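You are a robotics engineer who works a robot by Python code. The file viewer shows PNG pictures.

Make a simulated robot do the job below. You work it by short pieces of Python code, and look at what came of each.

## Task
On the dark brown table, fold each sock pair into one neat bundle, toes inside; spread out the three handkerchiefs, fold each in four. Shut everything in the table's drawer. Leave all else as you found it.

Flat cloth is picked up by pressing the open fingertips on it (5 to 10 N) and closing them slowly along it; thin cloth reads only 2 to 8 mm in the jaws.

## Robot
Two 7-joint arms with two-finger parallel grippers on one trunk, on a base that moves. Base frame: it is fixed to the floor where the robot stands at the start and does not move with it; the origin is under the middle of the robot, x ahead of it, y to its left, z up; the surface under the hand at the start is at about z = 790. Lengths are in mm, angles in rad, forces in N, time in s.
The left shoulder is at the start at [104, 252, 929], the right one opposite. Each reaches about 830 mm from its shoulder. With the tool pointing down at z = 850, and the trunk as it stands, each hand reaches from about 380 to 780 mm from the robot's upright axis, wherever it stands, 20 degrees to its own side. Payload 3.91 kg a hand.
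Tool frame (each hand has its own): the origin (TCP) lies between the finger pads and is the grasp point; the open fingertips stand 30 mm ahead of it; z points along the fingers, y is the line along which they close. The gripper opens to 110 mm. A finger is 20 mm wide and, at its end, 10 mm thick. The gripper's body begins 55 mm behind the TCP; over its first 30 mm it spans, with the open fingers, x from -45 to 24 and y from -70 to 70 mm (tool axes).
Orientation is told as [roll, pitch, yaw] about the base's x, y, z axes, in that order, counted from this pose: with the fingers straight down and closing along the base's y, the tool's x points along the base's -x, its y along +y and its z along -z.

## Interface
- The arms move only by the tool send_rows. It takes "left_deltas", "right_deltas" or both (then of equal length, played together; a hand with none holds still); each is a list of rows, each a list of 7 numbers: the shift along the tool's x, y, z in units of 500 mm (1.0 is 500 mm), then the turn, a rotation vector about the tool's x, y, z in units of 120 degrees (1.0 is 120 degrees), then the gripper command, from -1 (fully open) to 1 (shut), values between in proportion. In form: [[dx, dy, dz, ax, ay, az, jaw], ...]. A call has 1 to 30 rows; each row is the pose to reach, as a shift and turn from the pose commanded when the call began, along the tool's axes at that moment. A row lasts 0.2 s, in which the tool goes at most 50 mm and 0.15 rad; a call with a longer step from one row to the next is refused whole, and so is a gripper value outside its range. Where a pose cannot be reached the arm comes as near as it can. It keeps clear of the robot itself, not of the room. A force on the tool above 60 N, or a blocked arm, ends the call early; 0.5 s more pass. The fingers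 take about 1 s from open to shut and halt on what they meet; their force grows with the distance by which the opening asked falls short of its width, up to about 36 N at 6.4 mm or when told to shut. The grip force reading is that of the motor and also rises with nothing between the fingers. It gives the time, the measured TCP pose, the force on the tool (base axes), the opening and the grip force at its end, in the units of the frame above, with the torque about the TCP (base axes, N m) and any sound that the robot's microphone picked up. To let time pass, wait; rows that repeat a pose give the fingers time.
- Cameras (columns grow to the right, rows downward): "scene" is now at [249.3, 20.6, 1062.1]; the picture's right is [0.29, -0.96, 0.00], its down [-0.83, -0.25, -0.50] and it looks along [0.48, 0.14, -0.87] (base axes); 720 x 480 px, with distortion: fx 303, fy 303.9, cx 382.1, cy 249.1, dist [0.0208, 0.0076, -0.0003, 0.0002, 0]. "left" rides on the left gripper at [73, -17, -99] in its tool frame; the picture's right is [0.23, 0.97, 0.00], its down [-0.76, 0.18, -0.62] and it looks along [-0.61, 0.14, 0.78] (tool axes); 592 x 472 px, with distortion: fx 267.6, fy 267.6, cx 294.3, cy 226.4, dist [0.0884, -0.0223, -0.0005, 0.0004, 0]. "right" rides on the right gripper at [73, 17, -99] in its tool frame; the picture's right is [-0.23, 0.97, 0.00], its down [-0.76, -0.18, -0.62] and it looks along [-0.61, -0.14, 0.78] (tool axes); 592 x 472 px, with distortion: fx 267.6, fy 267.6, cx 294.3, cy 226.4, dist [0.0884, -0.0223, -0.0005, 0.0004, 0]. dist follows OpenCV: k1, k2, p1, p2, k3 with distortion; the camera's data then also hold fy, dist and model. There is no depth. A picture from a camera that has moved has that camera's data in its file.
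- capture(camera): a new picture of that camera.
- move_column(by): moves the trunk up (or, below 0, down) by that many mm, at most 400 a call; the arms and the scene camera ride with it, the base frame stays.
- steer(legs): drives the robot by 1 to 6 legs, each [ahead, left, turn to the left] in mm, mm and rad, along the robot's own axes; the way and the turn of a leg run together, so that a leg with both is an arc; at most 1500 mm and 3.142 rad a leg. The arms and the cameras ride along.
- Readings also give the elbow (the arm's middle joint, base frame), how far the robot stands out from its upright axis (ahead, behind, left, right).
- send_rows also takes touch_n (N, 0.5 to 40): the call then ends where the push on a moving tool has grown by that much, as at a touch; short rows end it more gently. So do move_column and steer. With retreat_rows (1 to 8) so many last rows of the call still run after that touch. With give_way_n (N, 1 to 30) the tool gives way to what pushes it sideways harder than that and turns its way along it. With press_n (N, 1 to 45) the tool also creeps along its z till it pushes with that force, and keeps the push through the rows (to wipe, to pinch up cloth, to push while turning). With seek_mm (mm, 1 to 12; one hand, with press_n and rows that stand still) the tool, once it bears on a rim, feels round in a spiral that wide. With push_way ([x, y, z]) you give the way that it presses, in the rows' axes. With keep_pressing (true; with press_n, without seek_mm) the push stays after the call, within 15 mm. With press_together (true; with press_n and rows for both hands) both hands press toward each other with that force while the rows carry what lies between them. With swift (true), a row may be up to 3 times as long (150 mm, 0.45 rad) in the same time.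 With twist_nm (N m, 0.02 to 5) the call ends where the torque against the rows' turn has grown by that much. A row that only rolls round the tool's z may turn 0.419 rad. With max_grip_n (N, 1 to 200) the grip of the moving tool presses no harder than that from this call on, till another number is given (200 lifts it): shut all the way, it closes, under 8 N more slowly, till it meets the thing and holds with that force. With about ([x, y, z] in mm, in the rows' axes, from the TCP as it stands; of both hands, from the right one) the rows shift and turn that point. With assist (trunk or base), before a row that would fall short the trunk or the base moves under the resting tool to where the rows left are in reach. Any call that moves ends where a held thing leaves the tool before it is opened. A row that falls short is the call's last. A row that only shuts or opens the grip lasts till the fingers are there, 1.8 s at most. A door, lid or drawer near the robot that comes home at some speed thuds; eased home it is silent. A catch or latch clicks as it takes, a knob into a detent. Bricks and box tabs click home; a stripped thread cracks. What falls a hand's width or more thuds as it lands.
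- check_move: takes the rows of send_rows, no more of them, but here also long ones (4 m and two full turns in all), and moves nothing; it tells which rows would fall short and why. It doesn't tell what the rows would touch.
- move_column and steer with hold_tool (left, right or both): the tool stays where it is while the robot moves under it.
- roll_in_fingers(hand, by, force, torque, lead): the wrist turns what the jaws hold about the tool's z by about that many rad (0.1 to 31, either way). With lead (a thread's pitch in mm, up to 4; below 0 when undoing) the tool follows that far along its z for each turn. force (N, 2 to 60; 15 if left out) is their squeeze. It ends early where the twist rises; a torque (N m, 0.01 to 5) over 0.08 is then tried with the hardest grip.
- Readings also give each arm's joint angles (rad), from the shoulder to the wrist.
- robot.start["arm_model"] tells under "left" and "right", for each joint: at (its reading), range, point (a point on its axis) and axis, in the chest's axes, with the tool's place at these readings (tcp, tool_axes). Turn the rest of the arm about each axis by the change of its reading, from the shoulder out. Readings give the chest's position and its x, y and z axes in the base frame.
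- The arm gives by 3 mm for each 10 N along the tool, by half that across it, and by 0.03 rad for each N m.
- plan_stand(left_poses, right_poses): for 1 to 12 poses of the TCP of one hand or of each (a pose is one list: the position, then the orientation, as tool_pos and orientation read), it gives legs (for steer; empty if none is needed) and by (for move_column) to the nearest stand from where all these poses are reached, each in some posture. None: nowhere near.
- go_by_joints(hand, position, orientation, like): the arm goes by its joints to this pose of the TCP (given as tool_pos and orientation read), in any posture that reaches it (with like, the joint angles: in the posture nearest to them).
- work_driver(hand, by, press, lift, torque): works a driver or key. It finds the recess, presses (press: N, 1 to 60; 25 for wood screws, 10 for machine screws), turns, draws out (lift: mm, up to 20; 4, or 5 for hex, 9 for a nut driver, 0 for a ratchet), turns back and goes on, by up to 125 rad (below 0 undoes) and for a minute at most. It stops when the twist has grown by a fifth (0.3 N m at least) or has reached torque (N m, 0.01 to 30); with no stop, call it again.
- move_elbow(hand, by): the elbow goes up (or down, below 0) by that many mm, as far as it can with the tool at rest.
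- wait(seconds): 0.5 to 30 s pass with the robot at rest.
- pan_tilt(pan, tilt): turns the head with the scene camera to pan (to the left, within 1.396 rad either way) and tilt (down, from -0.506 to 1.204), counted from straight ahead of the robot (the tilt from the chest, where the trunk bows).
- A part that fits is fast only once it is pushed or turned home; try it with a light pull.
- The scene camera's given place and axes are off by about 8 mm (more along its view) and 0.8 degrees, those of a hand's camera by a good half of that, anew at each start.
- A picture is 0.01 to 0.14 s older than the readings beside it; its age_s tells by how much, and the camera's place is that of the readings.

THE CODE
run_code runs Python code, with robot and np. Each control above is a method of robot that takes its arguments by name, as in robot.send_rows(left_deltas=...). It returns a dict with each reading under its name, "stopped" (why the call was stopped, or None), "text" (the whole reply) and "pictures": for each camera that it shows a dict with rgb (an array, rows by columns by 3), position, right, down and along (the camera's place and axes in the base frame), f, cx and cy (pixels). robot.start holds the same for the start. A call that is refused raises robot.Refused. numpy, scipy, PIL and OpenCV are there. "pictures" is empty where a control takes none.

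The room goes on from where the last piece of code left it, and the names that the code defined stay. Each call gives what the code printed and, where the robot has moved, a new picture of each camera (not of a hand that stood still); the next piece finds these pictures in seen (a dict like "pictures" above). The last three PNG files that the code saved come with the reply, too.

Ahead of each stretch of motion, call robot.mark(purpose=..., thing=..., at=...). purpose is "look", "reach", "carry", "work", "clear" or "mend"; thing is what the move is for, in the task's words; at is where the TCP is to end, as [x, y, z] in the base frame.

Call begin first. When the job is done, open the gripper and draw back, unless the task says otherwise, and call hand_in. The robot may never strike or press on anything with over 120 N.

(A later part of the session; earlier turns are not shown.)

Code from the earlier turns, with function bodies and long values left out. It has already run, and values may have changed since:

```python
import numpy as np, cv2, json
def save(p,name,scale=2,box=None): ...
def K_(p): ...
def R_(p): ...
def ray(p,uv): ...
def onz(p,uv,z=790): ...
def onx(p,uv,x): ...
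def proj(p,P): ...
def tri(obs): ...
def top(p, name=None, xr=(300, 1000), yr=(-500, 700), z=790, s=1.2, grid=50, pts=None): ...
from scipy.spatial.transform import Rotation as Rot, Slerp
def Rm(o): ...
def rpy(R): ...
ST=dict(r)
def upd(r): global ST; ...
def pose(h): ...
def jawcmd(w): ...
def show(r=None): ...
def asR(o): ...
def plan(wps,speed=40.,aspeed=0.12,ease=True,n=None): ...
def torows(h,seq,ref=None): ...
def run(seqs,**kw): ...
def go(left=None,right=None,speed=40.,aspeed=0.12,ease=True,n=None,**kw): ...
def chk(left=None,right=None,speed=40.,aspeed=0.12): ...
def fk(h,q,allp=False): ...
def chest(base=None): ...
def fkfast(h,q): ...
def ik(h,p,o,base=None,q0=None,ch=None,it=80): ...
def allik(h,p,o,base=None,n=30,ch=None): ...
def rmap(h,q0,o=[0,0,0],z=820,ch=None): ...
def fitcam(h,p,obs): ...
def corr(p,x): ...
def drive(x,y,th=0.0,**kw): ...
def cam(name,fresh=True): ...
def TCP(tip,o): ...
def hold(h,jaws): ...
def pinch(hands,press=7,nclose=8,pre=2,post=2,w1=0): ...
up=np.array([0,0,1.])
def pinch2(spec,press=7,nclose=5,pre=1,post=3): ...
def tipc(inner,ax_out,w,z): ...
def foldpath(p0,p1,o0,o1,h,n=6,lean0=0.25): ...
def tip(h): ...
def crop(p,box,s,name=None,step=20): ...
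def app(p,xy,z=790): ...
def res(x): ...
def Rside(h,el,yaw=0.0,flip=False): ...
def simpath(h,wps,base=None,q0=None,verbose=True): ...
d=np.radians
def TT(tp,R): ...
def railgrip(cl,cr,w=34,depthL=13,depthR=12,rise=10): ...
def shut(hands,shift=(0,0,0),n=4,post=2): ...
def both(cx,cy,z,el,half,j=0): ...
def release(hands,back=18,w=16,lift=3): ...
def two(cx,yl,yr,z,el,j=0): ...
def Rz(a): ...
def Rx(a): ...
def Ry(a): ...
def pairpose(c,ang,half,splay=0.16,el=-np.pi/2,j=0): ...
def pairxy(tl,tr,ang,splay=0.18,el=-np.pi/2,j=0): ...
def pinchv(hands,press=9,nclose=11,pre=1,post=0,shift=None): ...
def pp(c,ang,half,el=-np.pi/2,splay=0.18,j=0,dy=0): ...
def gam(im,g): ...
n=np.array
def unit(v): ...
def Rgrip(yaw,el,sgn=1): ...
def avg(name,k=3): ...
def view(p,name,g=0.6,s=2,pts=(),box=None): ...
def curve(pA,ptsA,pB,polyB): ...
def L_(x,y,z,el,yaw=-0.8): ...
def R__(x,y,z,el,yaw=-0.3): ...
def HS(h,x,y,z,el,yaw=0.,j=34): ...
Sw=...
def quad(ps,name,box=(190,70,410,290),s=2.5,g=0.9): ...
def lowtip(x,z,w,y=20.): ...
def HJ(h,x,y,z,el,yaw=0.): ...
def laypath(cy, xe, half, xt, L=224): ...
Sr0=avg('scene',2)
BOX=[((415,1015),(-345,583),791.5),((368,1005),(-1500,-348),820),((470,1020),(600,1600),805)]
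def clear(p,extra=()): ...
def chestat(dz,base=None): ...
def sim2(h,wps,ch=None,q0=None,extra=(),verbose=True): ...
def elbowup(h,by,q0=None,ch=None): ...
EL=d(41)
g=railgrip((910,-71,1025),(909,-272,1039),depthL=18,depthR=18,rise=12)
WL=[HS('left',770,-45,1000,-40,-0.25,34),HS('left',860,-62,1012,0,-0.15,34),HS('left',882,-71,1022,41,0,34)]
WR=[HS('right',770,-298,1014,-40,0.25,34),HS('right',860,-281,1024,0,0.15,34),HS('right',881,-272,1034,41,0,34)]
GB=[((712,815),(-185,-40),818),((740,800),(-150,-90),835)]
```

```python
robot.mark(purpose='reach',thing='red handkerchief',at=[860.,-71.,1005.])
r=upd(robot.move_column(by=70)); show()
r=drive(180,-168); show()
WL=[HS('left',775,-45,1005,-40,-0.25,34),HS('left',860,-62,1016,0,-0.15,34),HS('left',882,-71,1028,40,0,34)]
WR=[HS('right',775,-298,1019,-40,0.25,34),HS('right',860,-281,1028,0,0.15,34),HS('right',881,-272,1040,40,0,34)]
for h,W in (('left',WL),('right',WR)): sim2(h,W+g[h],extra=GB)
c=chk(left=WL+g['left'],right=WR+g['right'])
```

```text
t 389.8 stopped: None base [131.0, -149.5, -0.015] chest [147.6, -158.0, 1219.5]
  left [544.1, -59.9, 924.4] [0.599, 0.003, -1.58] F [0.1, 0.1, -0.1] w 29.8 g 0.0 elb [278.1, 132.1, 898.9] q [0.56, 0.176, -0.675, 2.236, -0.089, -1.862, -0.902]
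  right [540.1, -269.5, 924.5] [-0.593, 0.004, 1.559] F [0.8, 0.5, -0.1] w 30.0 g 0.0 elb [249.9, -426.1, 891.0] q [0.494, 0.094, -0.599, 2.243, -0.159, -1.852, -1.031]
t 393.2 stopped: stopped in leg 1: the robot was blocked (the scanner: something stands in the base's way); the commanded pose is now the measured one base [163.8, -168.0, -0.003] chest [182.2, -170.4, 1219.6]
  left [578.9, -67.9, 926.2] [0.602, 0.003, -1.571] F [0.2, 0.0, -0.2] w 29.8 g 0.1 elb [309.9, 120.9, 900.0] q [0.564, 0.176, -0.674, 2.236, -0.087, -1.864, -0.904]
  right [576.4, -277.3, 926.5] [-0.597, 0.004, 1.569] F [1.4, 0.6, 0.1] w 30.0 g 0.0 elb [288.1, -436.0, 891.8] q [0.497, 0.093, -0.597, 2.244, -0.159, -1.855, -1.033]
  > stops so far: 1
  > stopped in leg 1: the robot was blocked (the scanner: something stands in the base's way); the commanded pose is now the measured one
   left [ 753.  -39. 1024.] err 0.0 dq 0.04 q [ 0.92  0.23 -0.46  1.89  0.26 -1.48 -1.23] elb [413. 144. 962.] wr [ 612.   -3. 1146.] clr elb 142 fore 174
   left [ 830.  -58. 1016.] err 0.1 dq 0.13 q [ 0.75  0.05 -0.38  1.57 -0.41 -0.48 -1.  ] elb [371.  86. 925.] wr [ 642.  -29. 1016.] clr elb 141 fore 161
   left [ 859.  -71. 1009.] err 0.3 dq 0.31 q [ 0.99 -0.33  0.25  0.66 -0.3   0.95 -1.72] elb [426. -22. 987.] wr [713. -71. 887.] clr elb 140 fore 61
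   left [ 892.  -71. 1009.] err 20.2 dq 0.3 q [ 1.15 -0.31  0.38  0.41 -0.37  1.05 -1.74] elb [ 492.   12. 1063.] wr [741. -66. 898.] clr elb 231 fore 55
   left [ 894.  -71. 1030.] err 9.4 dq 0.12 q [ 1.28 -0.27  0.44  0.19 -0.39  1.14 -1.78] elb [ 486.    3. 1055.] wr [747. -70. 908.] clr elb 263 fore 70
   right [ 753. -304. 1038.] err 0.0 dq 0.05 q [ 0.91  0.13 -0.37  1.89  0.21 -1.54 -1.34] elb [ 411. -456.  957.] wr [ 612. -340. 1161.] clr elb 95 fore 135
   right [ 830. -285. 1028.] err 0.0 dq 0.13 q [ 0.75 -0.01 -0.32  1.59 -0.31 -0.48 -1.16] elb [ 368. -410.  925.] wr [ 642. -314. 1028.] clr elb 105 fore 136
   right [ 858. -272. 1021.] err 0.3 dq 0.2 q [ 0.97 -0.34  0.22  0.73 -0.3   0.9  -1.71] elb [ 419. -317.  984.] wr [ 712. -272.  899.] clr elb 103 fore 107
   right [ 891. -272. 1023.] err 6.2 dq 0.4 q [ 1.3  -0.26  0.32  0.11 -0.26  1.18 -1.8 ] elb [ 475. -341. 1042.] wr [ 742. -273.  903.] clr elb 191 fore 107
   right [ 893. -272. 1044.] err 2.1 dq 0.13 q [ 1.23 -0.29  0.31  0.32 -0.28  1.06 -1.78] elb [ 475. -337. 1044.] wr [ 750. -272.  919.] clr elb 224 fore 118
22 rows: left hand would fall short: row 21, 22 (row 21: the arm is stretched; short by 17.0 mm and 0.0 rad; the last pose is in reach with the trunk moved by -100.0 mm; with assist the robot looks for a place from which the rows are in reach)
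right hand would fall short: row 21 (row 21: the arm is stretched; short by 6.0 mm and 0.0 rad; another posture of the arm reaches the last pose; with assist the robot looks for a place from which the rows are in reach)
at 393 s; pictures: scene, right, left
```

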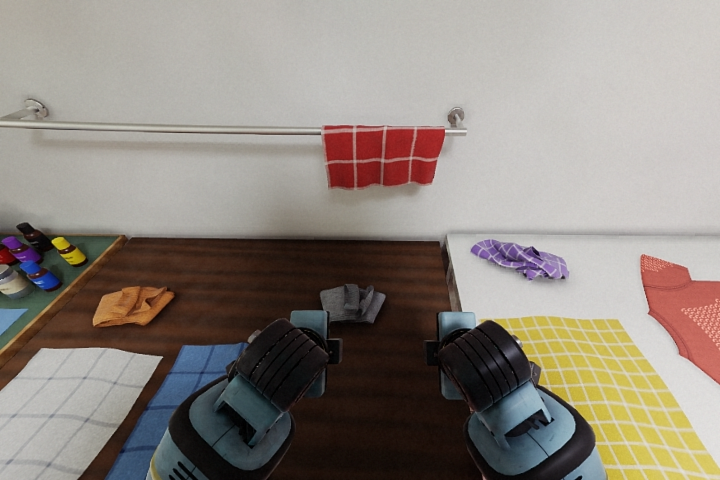

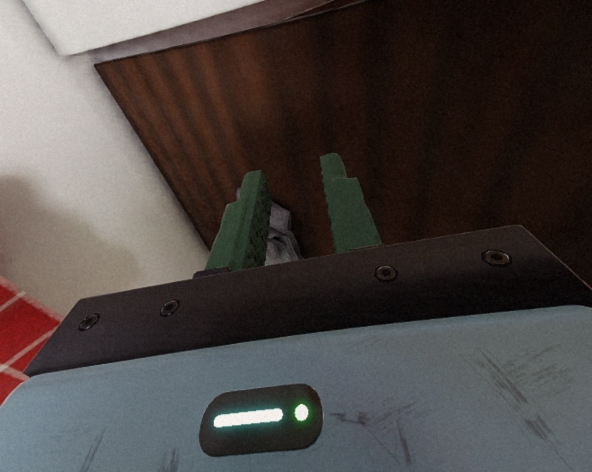

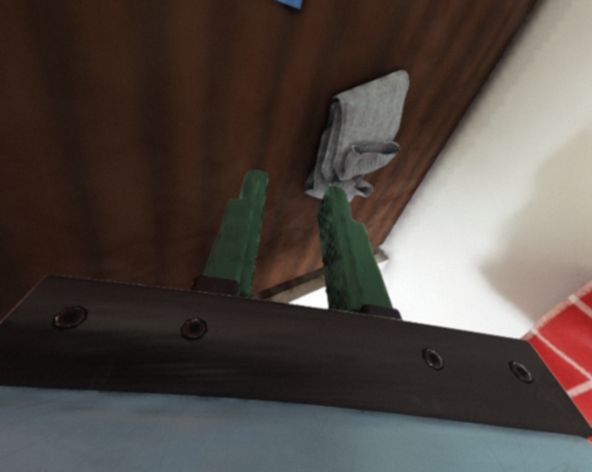

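```python
robot.mark(purpose='reach',thing='red handkerchief',at=list(map(float,WL[-1][0])))
c=chk(left=WL,right=WR,speed=36,aspeed=0.13)
if 'every row' in c['text']:
    r=go(left=WL,right=WR,speed=36,aspeed=0.13); show()
    if not r['stopped']:
        r=upd(robot.move_column(by=-32,hold_tool='both')); show()
    Lw=avg('left',3); Rw=avg('right',3); Sr=avg('scene',2)
    pts=[(914,-56,1023.4),(899.5,-115,1031),(899,-174,1040),(916.5,-237,1040.5),(907.6,-286.6,1039),(926,-54,1062)]
    view(Lw,'l.png',g=0.8,pts=pts,s=4,box=(200,60,420,280)); view(Rw,'r.png',g=0.8,pts=pts,s=4,box=(180,60,400,280)); view(Sr,'s.png',g=1,s=4,box=(270,90,500,300),pts=pts)
```

```text
20 rows: every row is in reach
t 400.3 stopped: None base [163.8, -168.0, -0.003] chest [182.3, -170.4, 1219.4]
  left [859.2, -71.0, 1008.4] [2.269, -0.002, -1.566] F [-0.1, 0.3, 0.4] w 32.8 g 0.0 elb [458.0, 59.9, 1000.0] q [1.129, 0.012, -0.977, 0.649, -1.984, -1.122, 0.986]
  right [856.6, -272.1, 1020.7] [-2.267, 0.0, 1.576] F [1.4, 3.1, 0.9] w 33.2 g 0.0 elb [453.9, -414.0, 997.0] q [1.119, 0.045, -0.972, 0.744, -1.969, -1.08, 0.944]
  > left joints allow a turn about the tool's z of: [4.189, -1.92]
  > right joints allow a turn about the tool's z of: [2.094, -4.189]
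  > stops so far: 1
t 401.6 stopped: None base [163.8, -168.0, -0.003] chest [197.7, -170.3, 1184.8]
  left [859.2, -70.7, 1009.7] [2.27, -0.002, -1.572] F [0.1, 0.2, 0.3] w 32.8 g 0.0 elb [459.0, 93.1, 947.0] q [1.147, 0.108, -0.906, 0.967, -1.944, -1.0, 0.805]
  right [857.0, -272.1, 1021.4] [-2.267, 0.002, 1.574] F [1.6, 3.0, 0.8] w 33.2 g 0.0 elb [457.1, -440.9, 947.1] q [1.147, 0.122, -0.901, 1.021, -1.922, -0.969, 0.768]
  > stops so far: 1
at 402 s; pictures: scene, right, left, l.png, r.png, s.png
```

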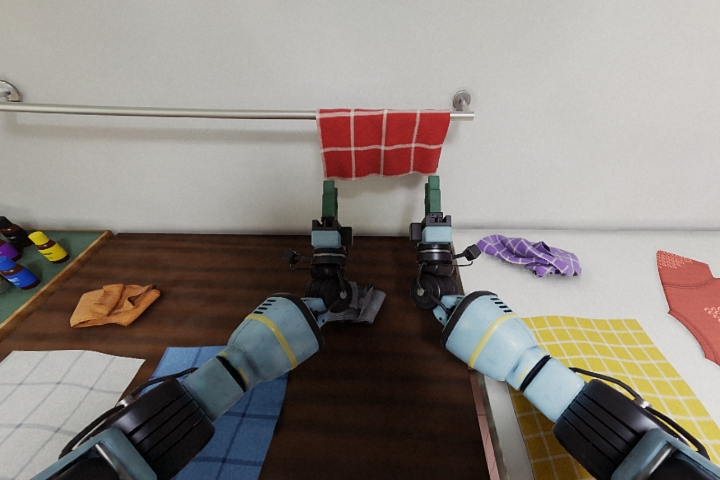

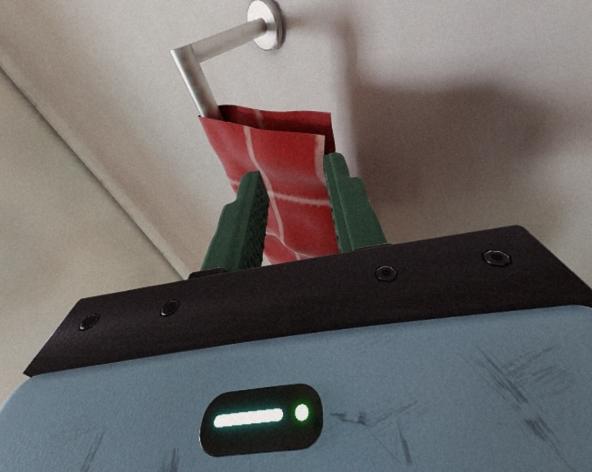

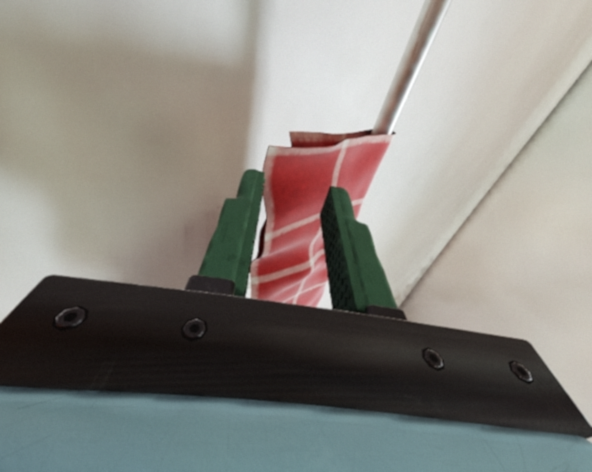

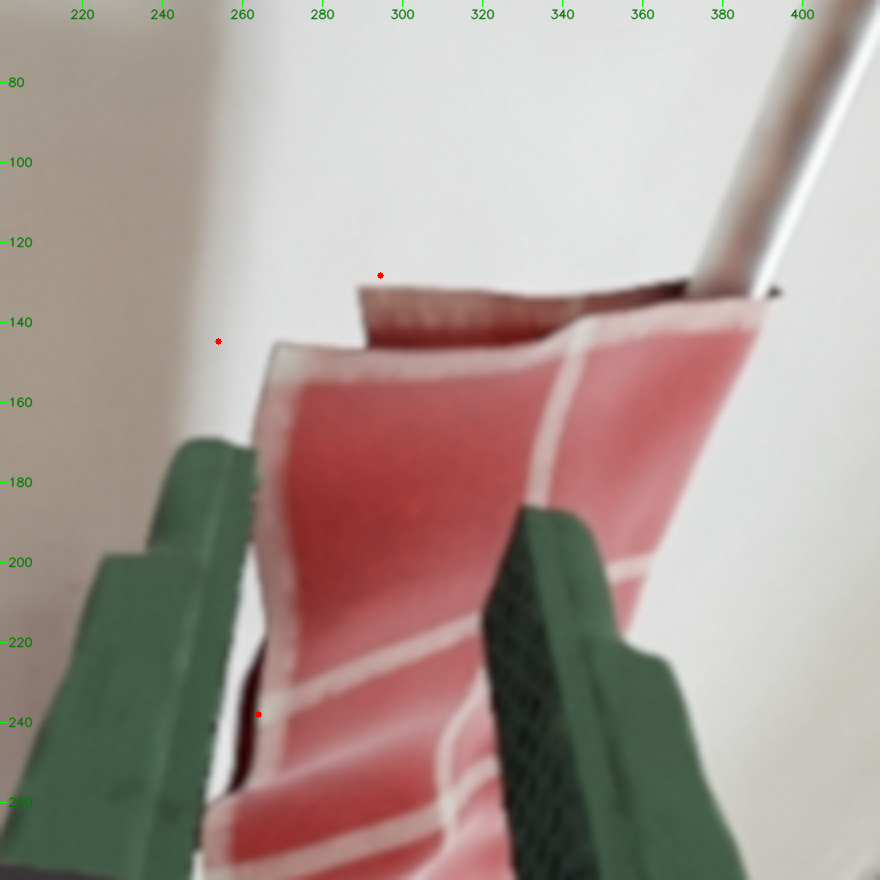

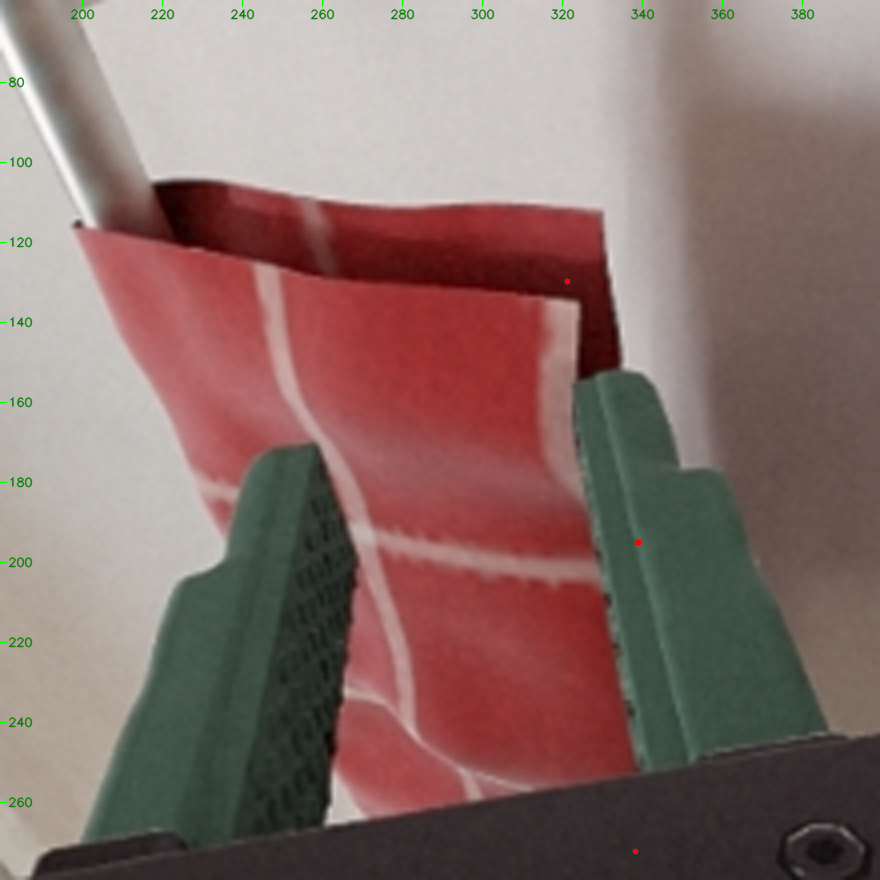

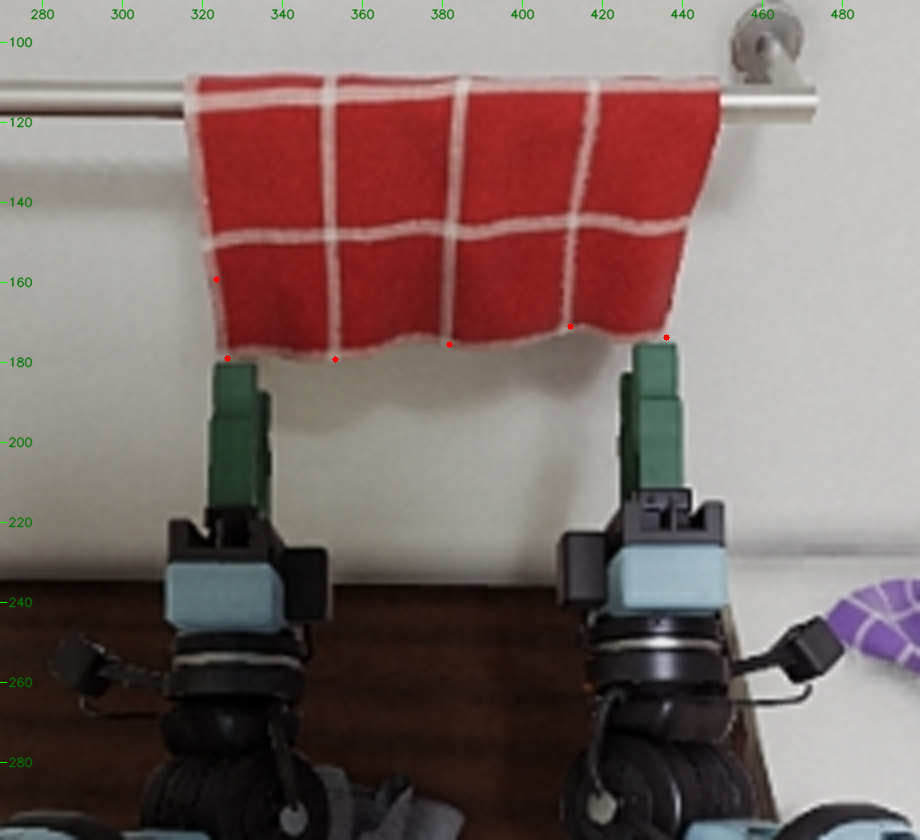

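```python
cl,e=tri([(Lw,(268.5,145)),(Sr,(325,179.5))]);print('L',cl,e)
cr,e=tri([(Rw,(324,134.5)),(Sr,(436,174.5))]);print('R',cr,e)
print('L1',*tri([(Lw,(264,238)),(Sr,(353,179.5))])); print('R1',*tri([(Rw,(333,203)),(Sr,(411.5,172))]))
print('backR',[np.round(onx(Rw,(330,112.5),x),1) for x in (918,922,926,930)])
print('backL',[np.round(onx(Lw,(289,131),x),1) for x in (922,926,930)])
# front edge at the grip places
for X,e,b in curve(Rw,[(323.5,145),(323,156)],Sr,[(436,174.5),(428,175.5),(420,173),(412,171.5)]): print('r edge',X.round(1),round(e,1))
for X,e,b in curve(Lw,[(265,158),(263,170),(262.5,185)],Sr,[(325,179.5),(332,178.5),(342,179),(353,180)]): print('l edge',X.round(1),round(e,1))
print('rail R',onx(Rw,(209,110),912))
```

```text
L [ 907.05  -54.   1026.94] [array([-0.8,  1.5]), array([-0.4, -0.2])]
R [ 906.73 -285.34 1037.48] [array([-0.8, -1.7]), array([-0.4,  0.2])]
L1 [ 899.35 -114.43 1030.76] [array([ 0.2, -0.4]), array([0.1, 0.1])]
R1 [ 909.84 -235.05 1041.77] [array([-0.3, -0.6]), array([-0.2,  0.1])]
backR [array([ 918. , -291.8, 1039.4]), array([ 922. , -290.2, 1042.4]), array([ 926. , -288.7, 1045.4]), array([ 930. , -287.1, 1048.3])]
backL [array([ 922. ,  -53.5, 1053.9]), array([ 926. ,  -55.4, 1057.7]), array([ 930. ,  -57.3, 1061.5])]
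r edge [ 905.5 -279.1 1037.7] 0.3
r edge [ 903.8 -272.9 1037.9] 0.4
l edge [ 907.8  -60.9 1027. ] 0.2
l edge [ 908.7  -68.8 1027.8] 0.2
l edge [ 907.4  -78.2 1028.2] 0.2
rail R [ 912.   -294.69 1149.49]
at 402 s; pictures: none, as the robot has not moved
```

```python
def hook(h,c,D,el=43):
    R=Rside(h,d(el)); nn=n([np.sin(d(el)),0,-np.cos(d(el))]); t=D*np.tan(d(el)); c=n(c,float)
    P=[(-6,-8,32),(3,-6,32),(D-3,2,32),(D,t-4,32),(D,t+2,32),(D-7,t+3,31),(D-16,t+5,28),(D-22,t+6,20),(D-26,t+6,11),(D-28,t+6,3),(D-28,t+6,0),(D-28,t+6,0),(D-28,t+6,0)]
    return [(TT(c+[a,0,b]-nn*w/2,R),R,w) for a,b,w in P]
sL=hook('left',(908.5,-69.5,1027.5),17,42); sR=hook('right',(904.5,-270,1038),13.5,44)
print(robot.check_move(left_deltas=torows('left',sL),right_deltas=torows('right',sR))['text'])
sim2('left',sL[:5],extra=GB)
robot.mark(purpose='reach',thing='red handkerchief',at=list(map(float,sL[-1][0])))
r=run({'left':sL[:5],'right':sR[:5]}); print(r['stopped'])
La=cam('left'); Ra=cam('right'); quad([La,Ra],'q.png',box=(210,90,390,250),s=3.5)
```

```text
every row is in reach
   left [ 869.  -70. 1011.] err 0.1 dq 0.12 q [ 1.2   0.08 -0.93  0.85 -1.98 -1.05  0.88] elb [470.  82. 958.] wr [728. -69. 884.] clr elb 167 fore 55
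   left [ 878.  -70. 1013.] err 0.0 dq 0.07 q [ 1.23  0.06 -0.93  0.78 -1.99 -1.06  0.92] elb [476.  75. 966.] wr [737. -69. 886.] clr elb 175 fore 55
   left [ 889.  -70. 1021.] err 0.0 dq 0.06 q [ 1.27  0.03 -0.93  0.72 -1.99 -1.05  0.95] elb [484.  68. 977.] wr [748. -69. 894.] clr elb 185 fore 63
   left [ 892.  -70. 1031.] err 0.1 dq 0.02 q [ 1.28  0.04 -0.93  0.74 -1.98 -1.04  0.93] elb [486.  69. 979.] wr [751. -69. 903.] clr elb 188 fore 72
   left [ 892.  -70. 1037.] err 0.1 dq 0.03 q [ 1.27  0.05 -0.92  0.76 -1.97 -1.02  0.91] elb [486.  72. 979.] wr [751. -69. 909.] clr elb 187 fore 77
None
at 404 s; pictures: scene, right, left, q.png
```

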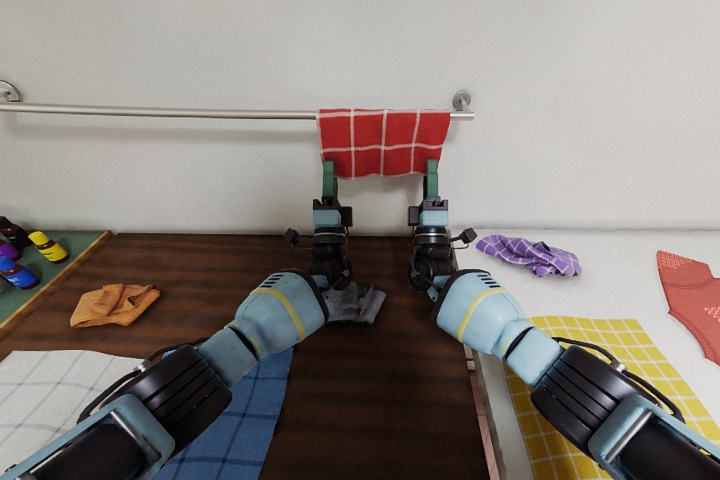

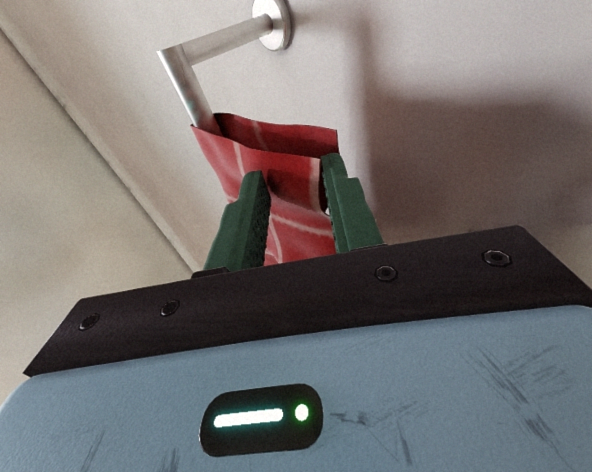

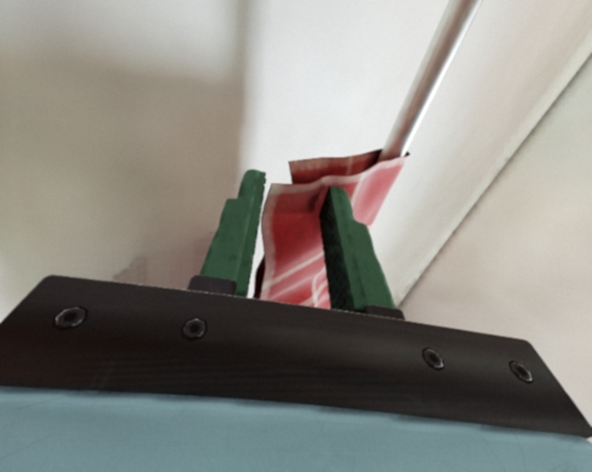

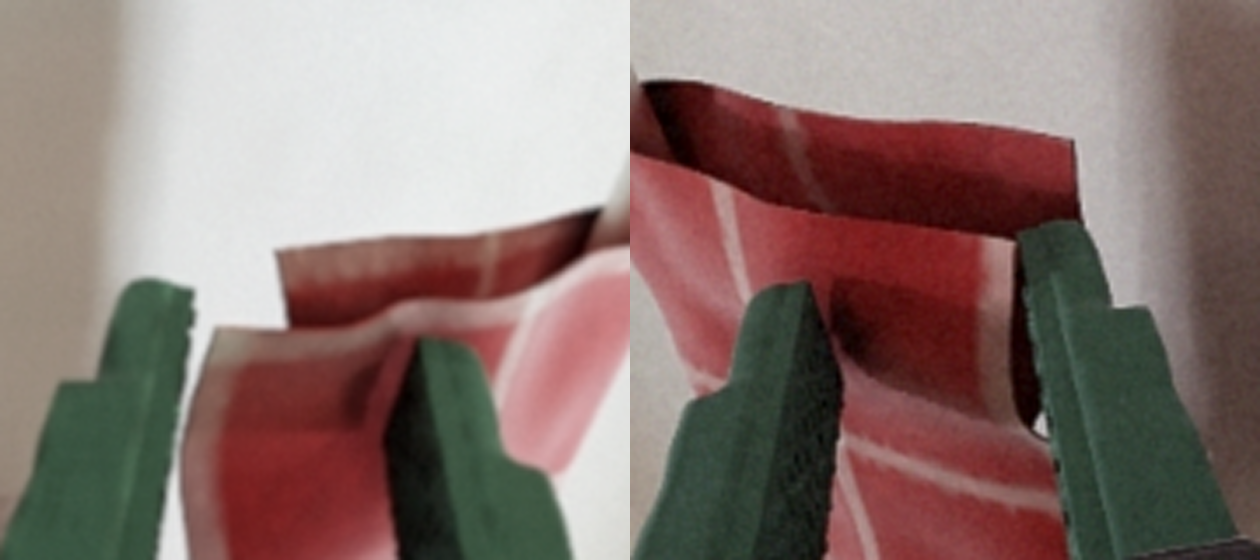

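```python
r=run({'left':[(p+up*2,R,w) for p,R,w in sL[5:]],'right':[(p+up*1.5,R,w) for p,R,w in sR[5:]]}); show()
Lb=avg('left',2); Rb=avg('right',2); quad([Lb,Rb],'q.png',box=(230,110,370,230),s=5)
```

```text
t 405.3 stopped: None base [163.8, -168.0, -0.003] chest [197.7, -170.3, 1184.8]
  left [875.1, -68.9, 1030.9] [2.307, 0.0, -1.573] F [0.1, 0.0, 0.9] w 1.9 g 12.8 elb [474.1, 85.9, 963.8] q [1.216, 0.087, -0.916, 0.885, -1.958, -1.016, 0.853]
  right [868.1, -270.0, 1038.2] [-2.335, -0.003, 1.567] F [1.1, 3.0, 0.6] w 1.9 g 35.6 elb [472.2, -427.2, 964.0] q [1.216, 0.082, -0.925, 0.901, -1.963, -1.037, 0.846]
  > left joints allow a turn about the tool's z of: [4.189, -2.094]
  > right joints allow a turn about the tool's z of: [2.094, -4.189]
  > stops so far: 1
at 405 s; pictures: scene, right, left, q.png
```

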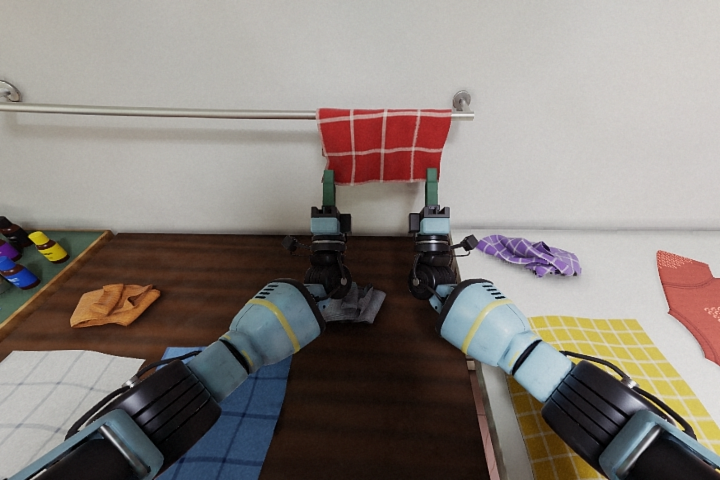

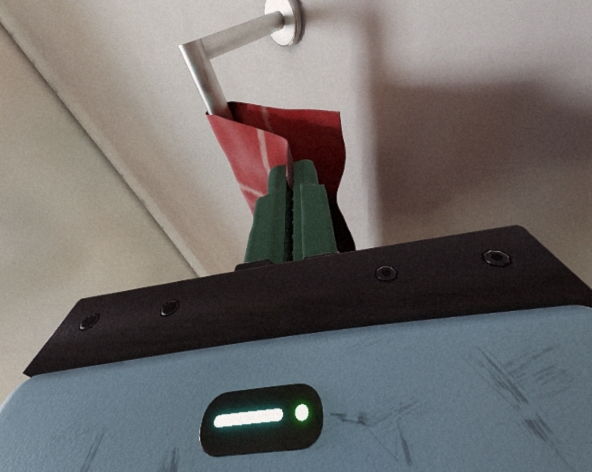

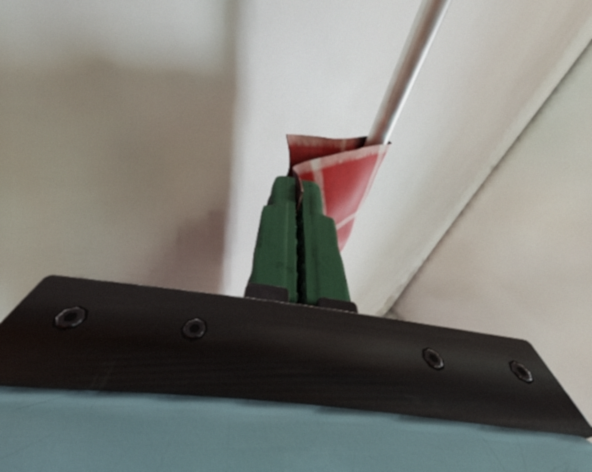

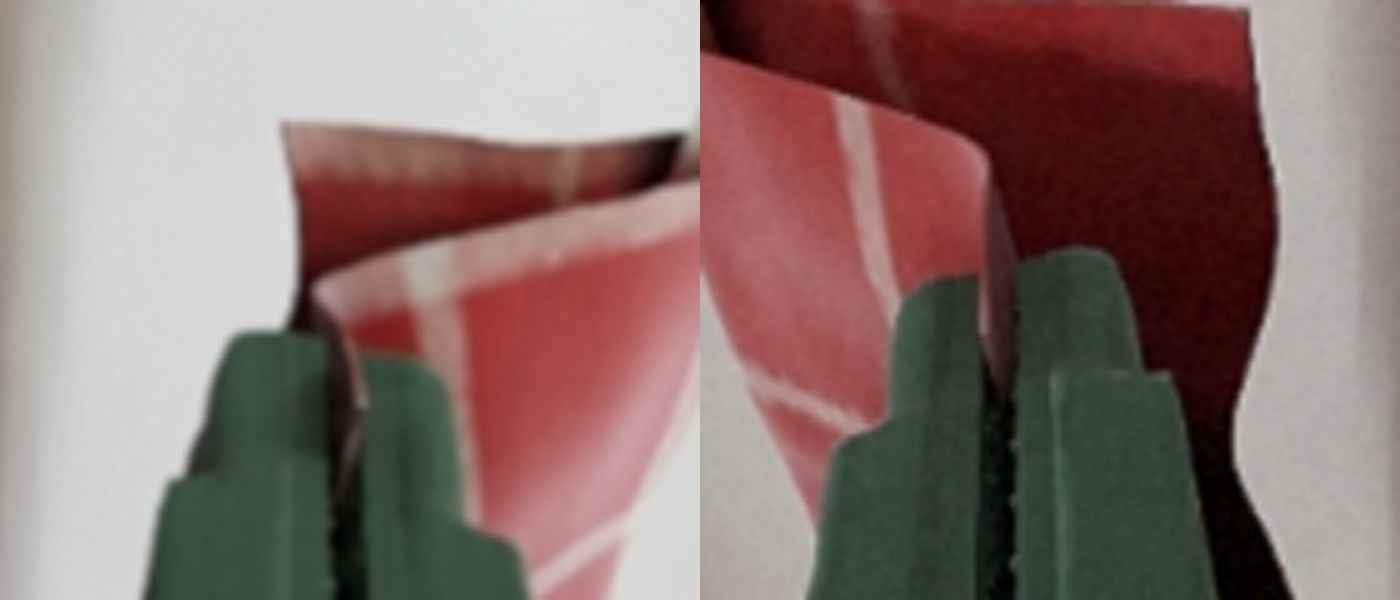

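```python
WL=[HJ('left',880,-66,1088,27,0)]; WR=[HJ('right',878,-275,1088,27,0)]
sim2('left',WL,extra=GB); sim2('right',WR); c=chk(left=WL,right=WR)
if 'every row' in c['text']:
    robot.mark(purpose='carry',thing='red handkerchief',at=[635.,-76.,1075.])
    r=go(left=WL,right=WR,speed=16,aspeed=0.08); show()
    if ST['left_finger_force']>15 and not r['stopped']:
        r=drive(-58,-178); show()
    S=cam('scene'); view(S,'s.png',g=1)
```

```text
left [ 853.  -66. 1074.] err 0.1 dq 0.22 q [ 1.03  0.12 -0.64  1.42 -1.5  -0.62  0.15] elb [434. 103. 924.] wr [684. -66. 988.] clr elb 132 fore 93
   right [ 851. -275. 1074.] err 0.1 dq 0.22 q [ 1.03  0.12 -0.65  1.42 -1.5  -0.62  0.15] elb [ 432. -445.  924.] wr [ 682. -275.  988.] clr elb 104 fore 118
3 rows: every row is in reach
t 406.8 stopped: None base [163.8, -168.0, -0.003] chest [197.9, -170.3, 1184.8]
  left [853.5, -66.5, 1074.3] [2.039, 0.0, -1.576] F [0.3, 0.2, 0.1] w 1.9 g 12.5 elb [435.0, 106.0, 924.9] q [1.033, 0.131, -0.651, 1.422, -1.485, -0.62, 0.15]
  right [851.1, -274.8, 1074.2] [-2.049, 0.004, 1.579] F [1.7, 2.6, 0.4] w 1.9 g 35.8 elb [433.8, -449.9, 925.9] q [1.04, 0.136, -0.672, 1.417, -1.501, -0.627, 0.178]
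  > left joints allow a turn about the tool's z of: [3.142, -2.793]
  > right joints allow a turn about the tool's z of: [2.793, -3.142]
  > stops so far: 1
at 407 s; pictures: scene, right, left, s.png
```

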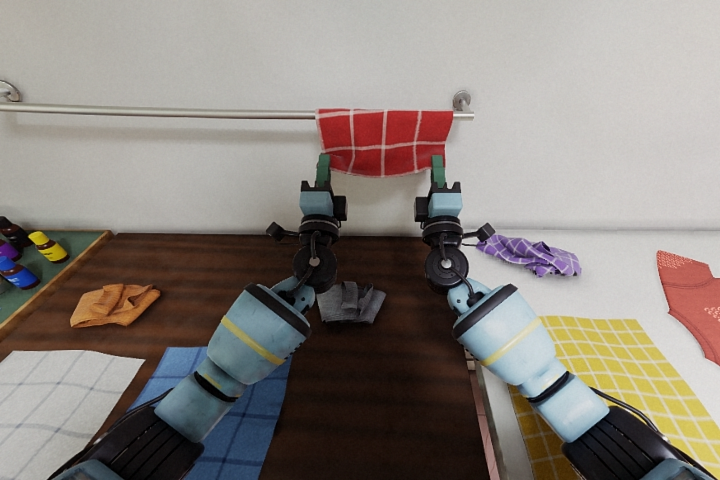

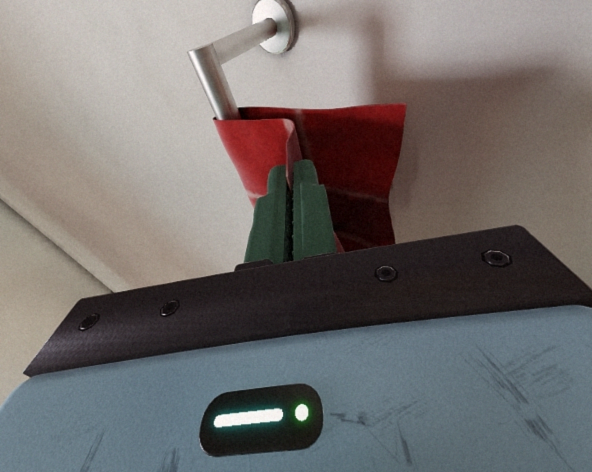

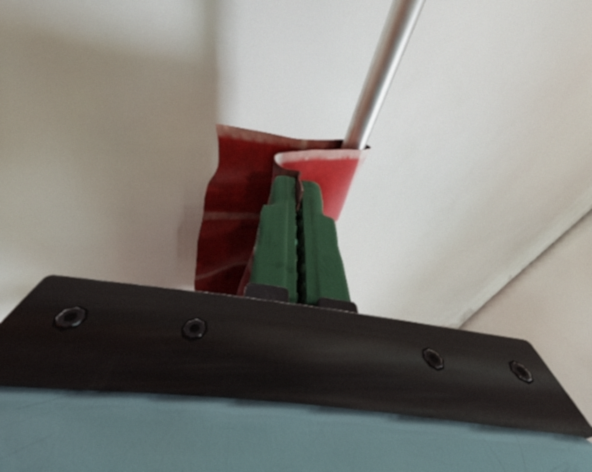

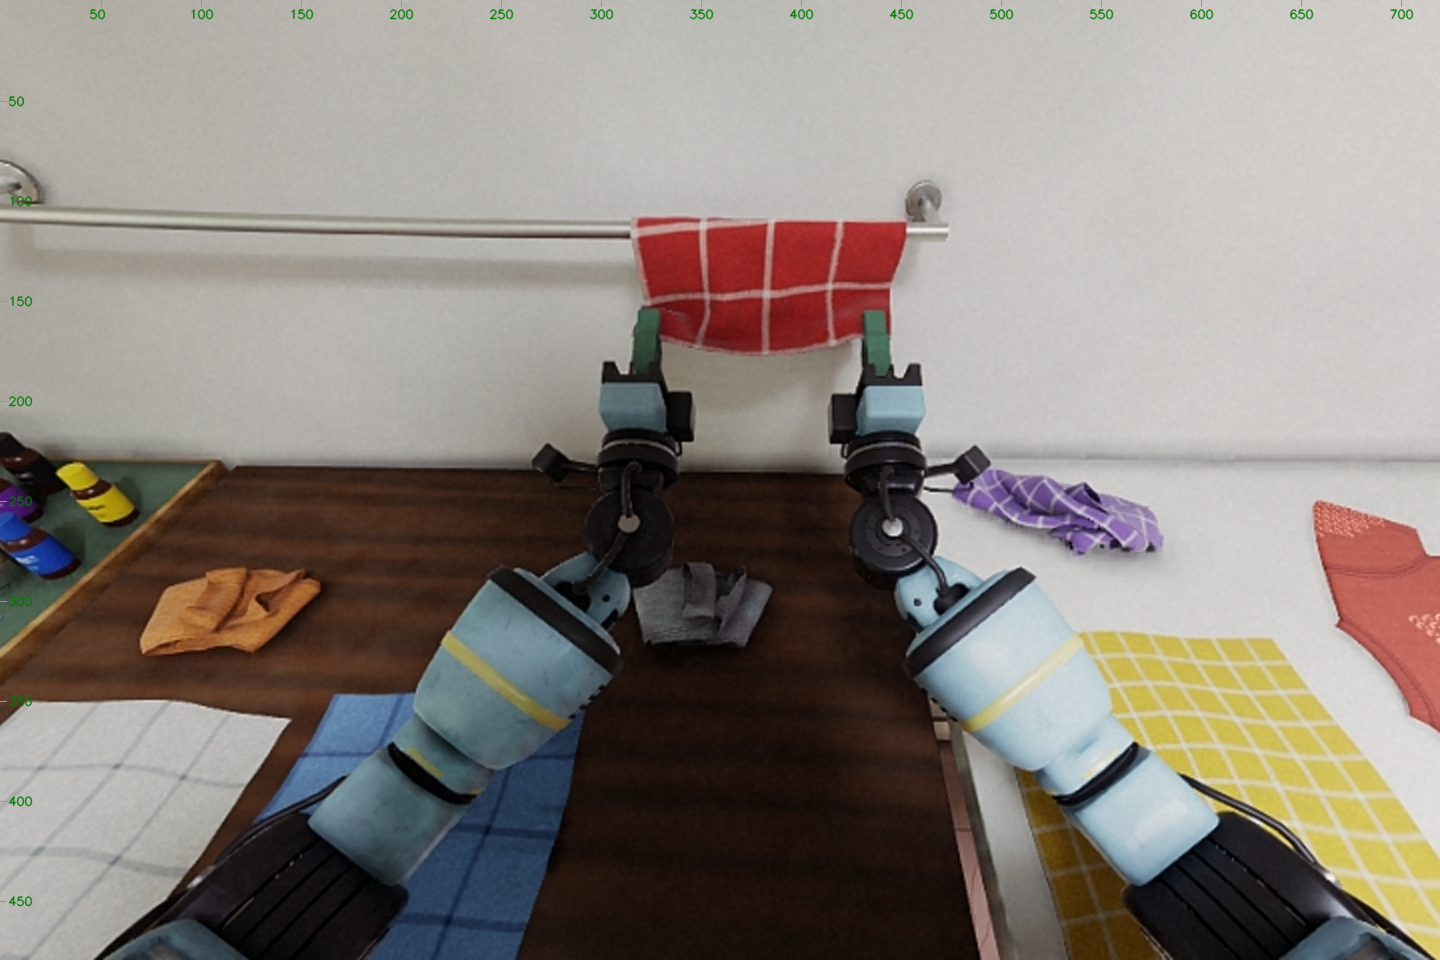

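```python
robot.mark(purpose='carry',thing='red handkerchief',at=[635.,-76.,1075.])
r=drive(-45,-178); show()
S=cam('scene'); La=cam('left'); Ra=cam('right'); view(S,'s.png',g=1)
```

```text
t 409.2 stopped: None base [-43.6, -180.8, 0.001] chest [-11.9, -180.4, 1184.8]
  left [643.1, -73.1, 1075.2] [2.042, 0.0, -1.571] F [-0.2, 0.1, 0.2] w 1.9 g 12.6 elb [225.0, 97.1, 924.9] q [1.035, 0.131, -0.653, 1.421, -1.489, -0.621, 0.155]
  right [642.3, -281.1, 1074.6] [-2.053, 0.004, 1.585] F [1.8, 3.0, 0.6] w 1.9 g 35.8 elb [226.8, -458.2, 926.9] q [1.042, 0.134, -0.674, 1.414, -1.506, -0.63, 0.183]
  > stops so far: 1
at 411 s; pictures: scene, right, left, s.png
```

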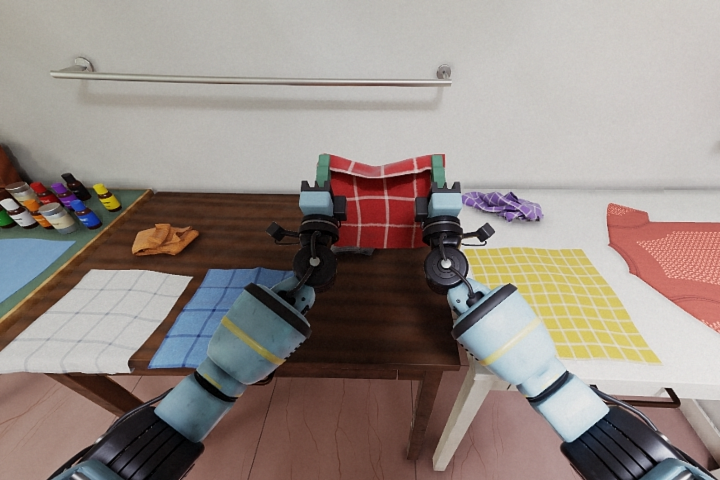

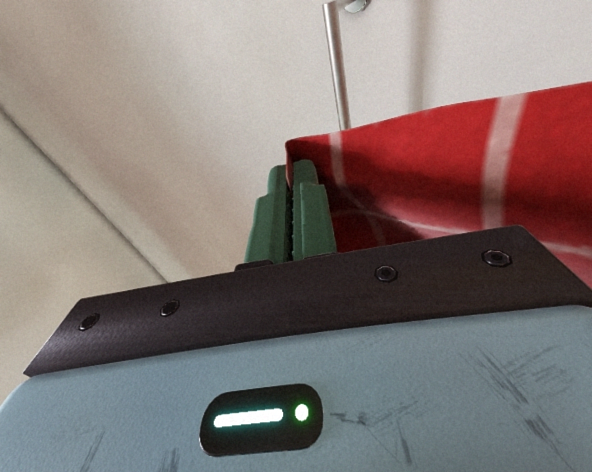

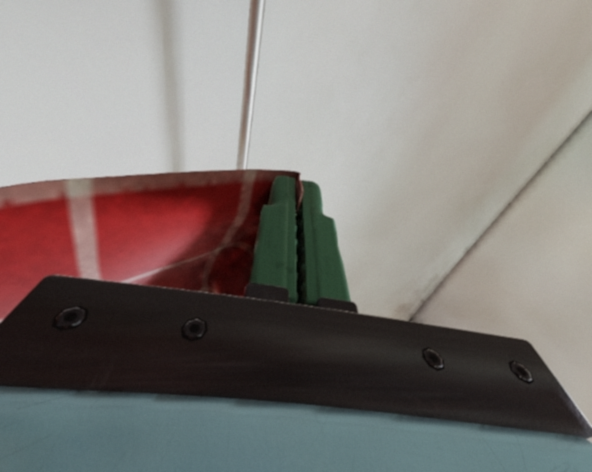

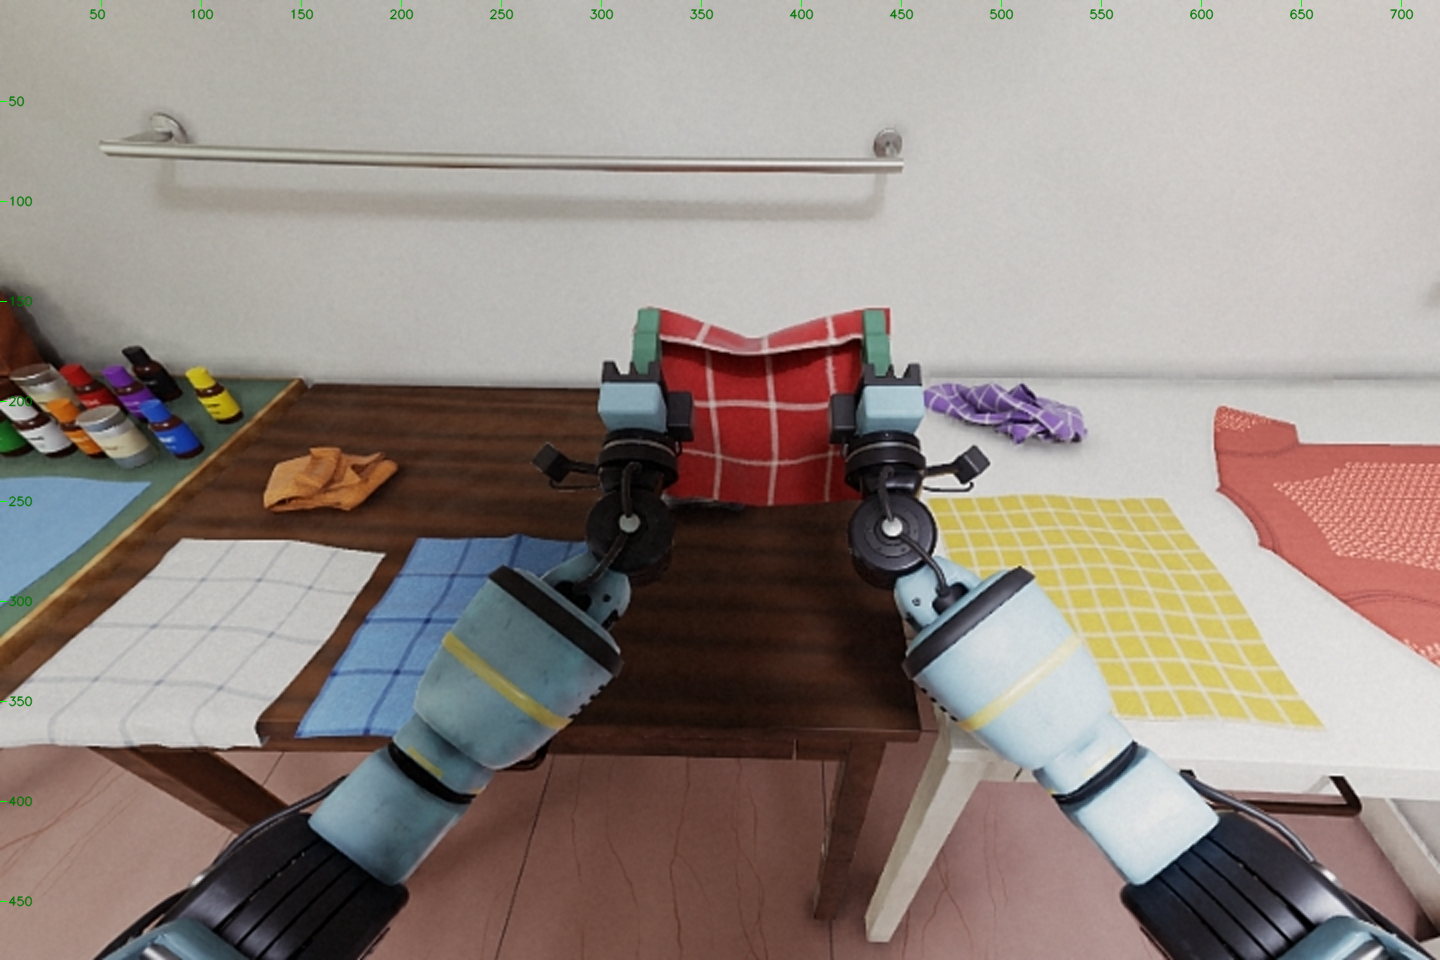

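```python
print('shoulder',ik('left',*pose('left'))[2][:3].round())
def foldwps(cy,half,xe,xf,a0=-25,a1=-100,zs=789,ze=803,hh=95):
    out=[]
    for t in (0,0.2,0.4,0.6,0.8,1):
        x=xe+(xf-xe)*t; z=zs+(ze-zs)*t+hh*np.sin(np.pi*t); el=a0+(a1-a0)*t
        out.append(both(x,cy,z,d(el),half))
    return [a for a,b in out],[b for a,b in out]
path=[both(660,-178,1085,d(-5),107)]+laypath(-178,409,109,658,L=232)
WL=[a for a,b in path]; WR=[b for a,b in path]
qL,*_=sim2('left',WL,extra=GB); qR,*_=sim2('right',WR); c=chk(left=WL,right=WR,speed=23)
for dz in (0,-80,-150):
  for bx in (-60,-20,20):
    res=[]
    for a0,a1 in ((-15,-95),(-30,-95),(-30,-110)):
        FL,FR=foldwps(-178,109,408,640,a0,a1); ch=chestat(dz,(bx,-178,0))
        q=ik('right',*WR[-1][:2],None,qR,ch)[0]
        q,w0,_,_=sim2('right',FR[:1],ch,q,verbose=False); q1,w1,ce,cf=sim2('right',FR[1:],ch,q,verbose=False)
        res.append((a0,a1,round(w0),round(q[3],2),round(w1),round(q1[3],2),round(ce)))
    print(dz,bx,res)
```

```text
shoulder [[   6.    2. 1177.]
 [   6.   72. 1177.]
 [  65.   85. 1098.]]
   left [ 632.  -71. 1088.] err 0.1 dq 0.23 q [ 1.12  0.16 -0.61  1.71 -0.36 -1.03 -0.82] elb [246. 106. 946.] wr [ 443.  -71. 1104.] clr elb 230 fore 185
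   left [ 646.  -69. 1067.] err 0.0 dq 0.07 q [ 1.28  0.1  -0.56  1.57  0.   -1.38 -1.01] elb [281.  89. 988.] wr [ 482.  -69. 1162.] clr elb 229 fore 234
   left [ 622.  -69. 1028.] err 0.2 dq 0.03 q [ 1.21  0.11 -0.56  1.63  0.03 -1.46 -1.01] elb [267.  92. 969.] wr [ 468.  -69. 1139.] clr elb 231 fore 245
   left [513. -69. 915.] err 0.0 dq 0.04 q [ 0.9   0.18 -0.62  1.9   0.   -1.6  -0.93] elb [188. 115. 900.] wr [ 383.  -69. 1054.] clr elb 229 fore 226
   left [424. -69. 840.] err 0.0 dq 0.04 q [ 0.67  0.24 -0.67  2.05 -0.03 -1.64 -0.87] elb [118. 132. 868.] wr [315. -69. 995.] clr elb 259 fore 226
   left [394. -69. 826.] err 0.0 dq 0.04 q [ 0.6   0.26 -0.7   2.11 -0.06 -1.65 -0.84] elb [ 95. 138. 862.] wr [288. -69. 984.] clr elb 317 fore 228
   right [ 628. -285. 1088.] err 0.1 dq 0.21 q [ 1.12  0.15 -0.62  1.73 -0.37 -1.04 -0.81] elb [ 246. -466.  946.] wr [ 439. -285. 1104.] clr elb 175 fore 145
   right [ 642. -287. 1067.] err 0.0 dq 0.07 q [ 1.28  0.09 -0.56  1.58 -0.01 -1.4  -1.  ] elb [ 281. -448.  987.] wr [ 478. -287. 1162.] clr elb 176 fore 190
   right [ 618. -287. 1028.] err 0.2 dq 0.03 q [ 1.21  0.1  -0.57  1.64  0.02 -1.48 -1.  ] elb [ 267. -451.  968.] wr [ 464. -287. 1140.] clr elb 179 fore 204
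   right [ 509. -287.  915.] err 0.0 dq 0.04 q [ 0.9   0.18 -0.63  1.91 -0.01 -1.61 -0.92] elb [ 188. -473.  899.] wr [ 379. -287. 1054.] clr elb 175 fore 175
   right [ 420. -287.  840.] err 0.0 dq 0.04 q [ 0.66  0.23 -0.69  2.05 -0.04 -1.65 -0.86] elb [ 117. -490.  867.] wr [ 311. -287.  995.] clr elb 205 fore 177
   right [ 390. -287.  826.] err 0.0 dq 0.04 q [ 0.59  0.25 -0.71  2.11 -0.08 -1.65 -0.83] elb [  94. -497.  861.] wr [ 284. -287.  984.] clr elb 266 fore 182
28 rows: every row is in reach
0 -60 [(-15, -95, 0, np.float64(1.94), 184, np.float64(0.32), 183), (-30, -95, 0, np.float64(2.05), 183, np.float64(0.33), 183), (-30, -110, 0, np.float64(2.05), 177, np.float64(0.07), 183)]
0 -20 [(-15, -95, 0, np.float64(2.01), 20, np.float64(0.07), 155), (-30, -95, 0, np.float64(2.14), 68, np.float64(0.32), 155), (-30, -110, 0, np.float64(2.14), 336, np.float64(0.19), 157)]
0 20 [(-15, -95, 0, np.float64(2.07), 0, np.float64(0.72), 129), (-30, -95, 0, np.float64(2.21), 0, np.float64(0.72), 133), (-30, -110, 0, np.float64(2.21), 58, np.float64(0.07), 137)]
-80 -60 [(-15, -95, 0, np.float64(2.22), 24, np.float64(0.58), 118), (-30, -95, 0, np.float64(2.3), 32, np.float64(0.63), 122), (-30, -110, 0, np.float64(2.3), 121, np.float64(0.51), 128)]
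-80 -20 [(-15, -95, 0, np.float64(2.29), 26, np.float64(0.63), 113), (-30, -95, 0, np.float64(2.39), 39, np.float64(0.63), 113), (-30, -110, 0, np.float64(2.39), 103, np.float64(0.07), 113)]
-80 20 [(-15, -95, 7, np.float64(2.34), 49, np.float64(0.92), 86), (-30, -95, 7, np.float64(2.46), 59, np.float64(0.92), 86), (-30, -110, 7, np.float64(2.46), 91, np.float64(0.19), 86)]
-150 -60 [(-15, -95, 0, np.float64(2.42), 47, np.float64(0.13), 93), (-30, -95, 0, np.float64(2.47), 64, np.float64(0.13), 93), (-30, -110, 0, np.float64(2.47), 93, np.float64(0.87), 94)]
-150 -20 [(-15, -95, 21, np.float64(2.47), 72, np.float64(0.66), 62), (-30, -95, 24, np.float64(2.47), 86, np.float64(0.66), 64), (-30, -110, 24, np.float64(2.47), 115, np.float64(0.07), 64)]
-150 20 [(-15, -95, 31, np.float64(2.47), 97, np.float64(0.63), 41), (-30, -95, 44, np.float64(2.47), 107, np.float64(0.63), 44), (-30, -110, 44, np.float64(2.47), 139, np.float64(0.29), 43)]
at 413 s; pictures: scene
```

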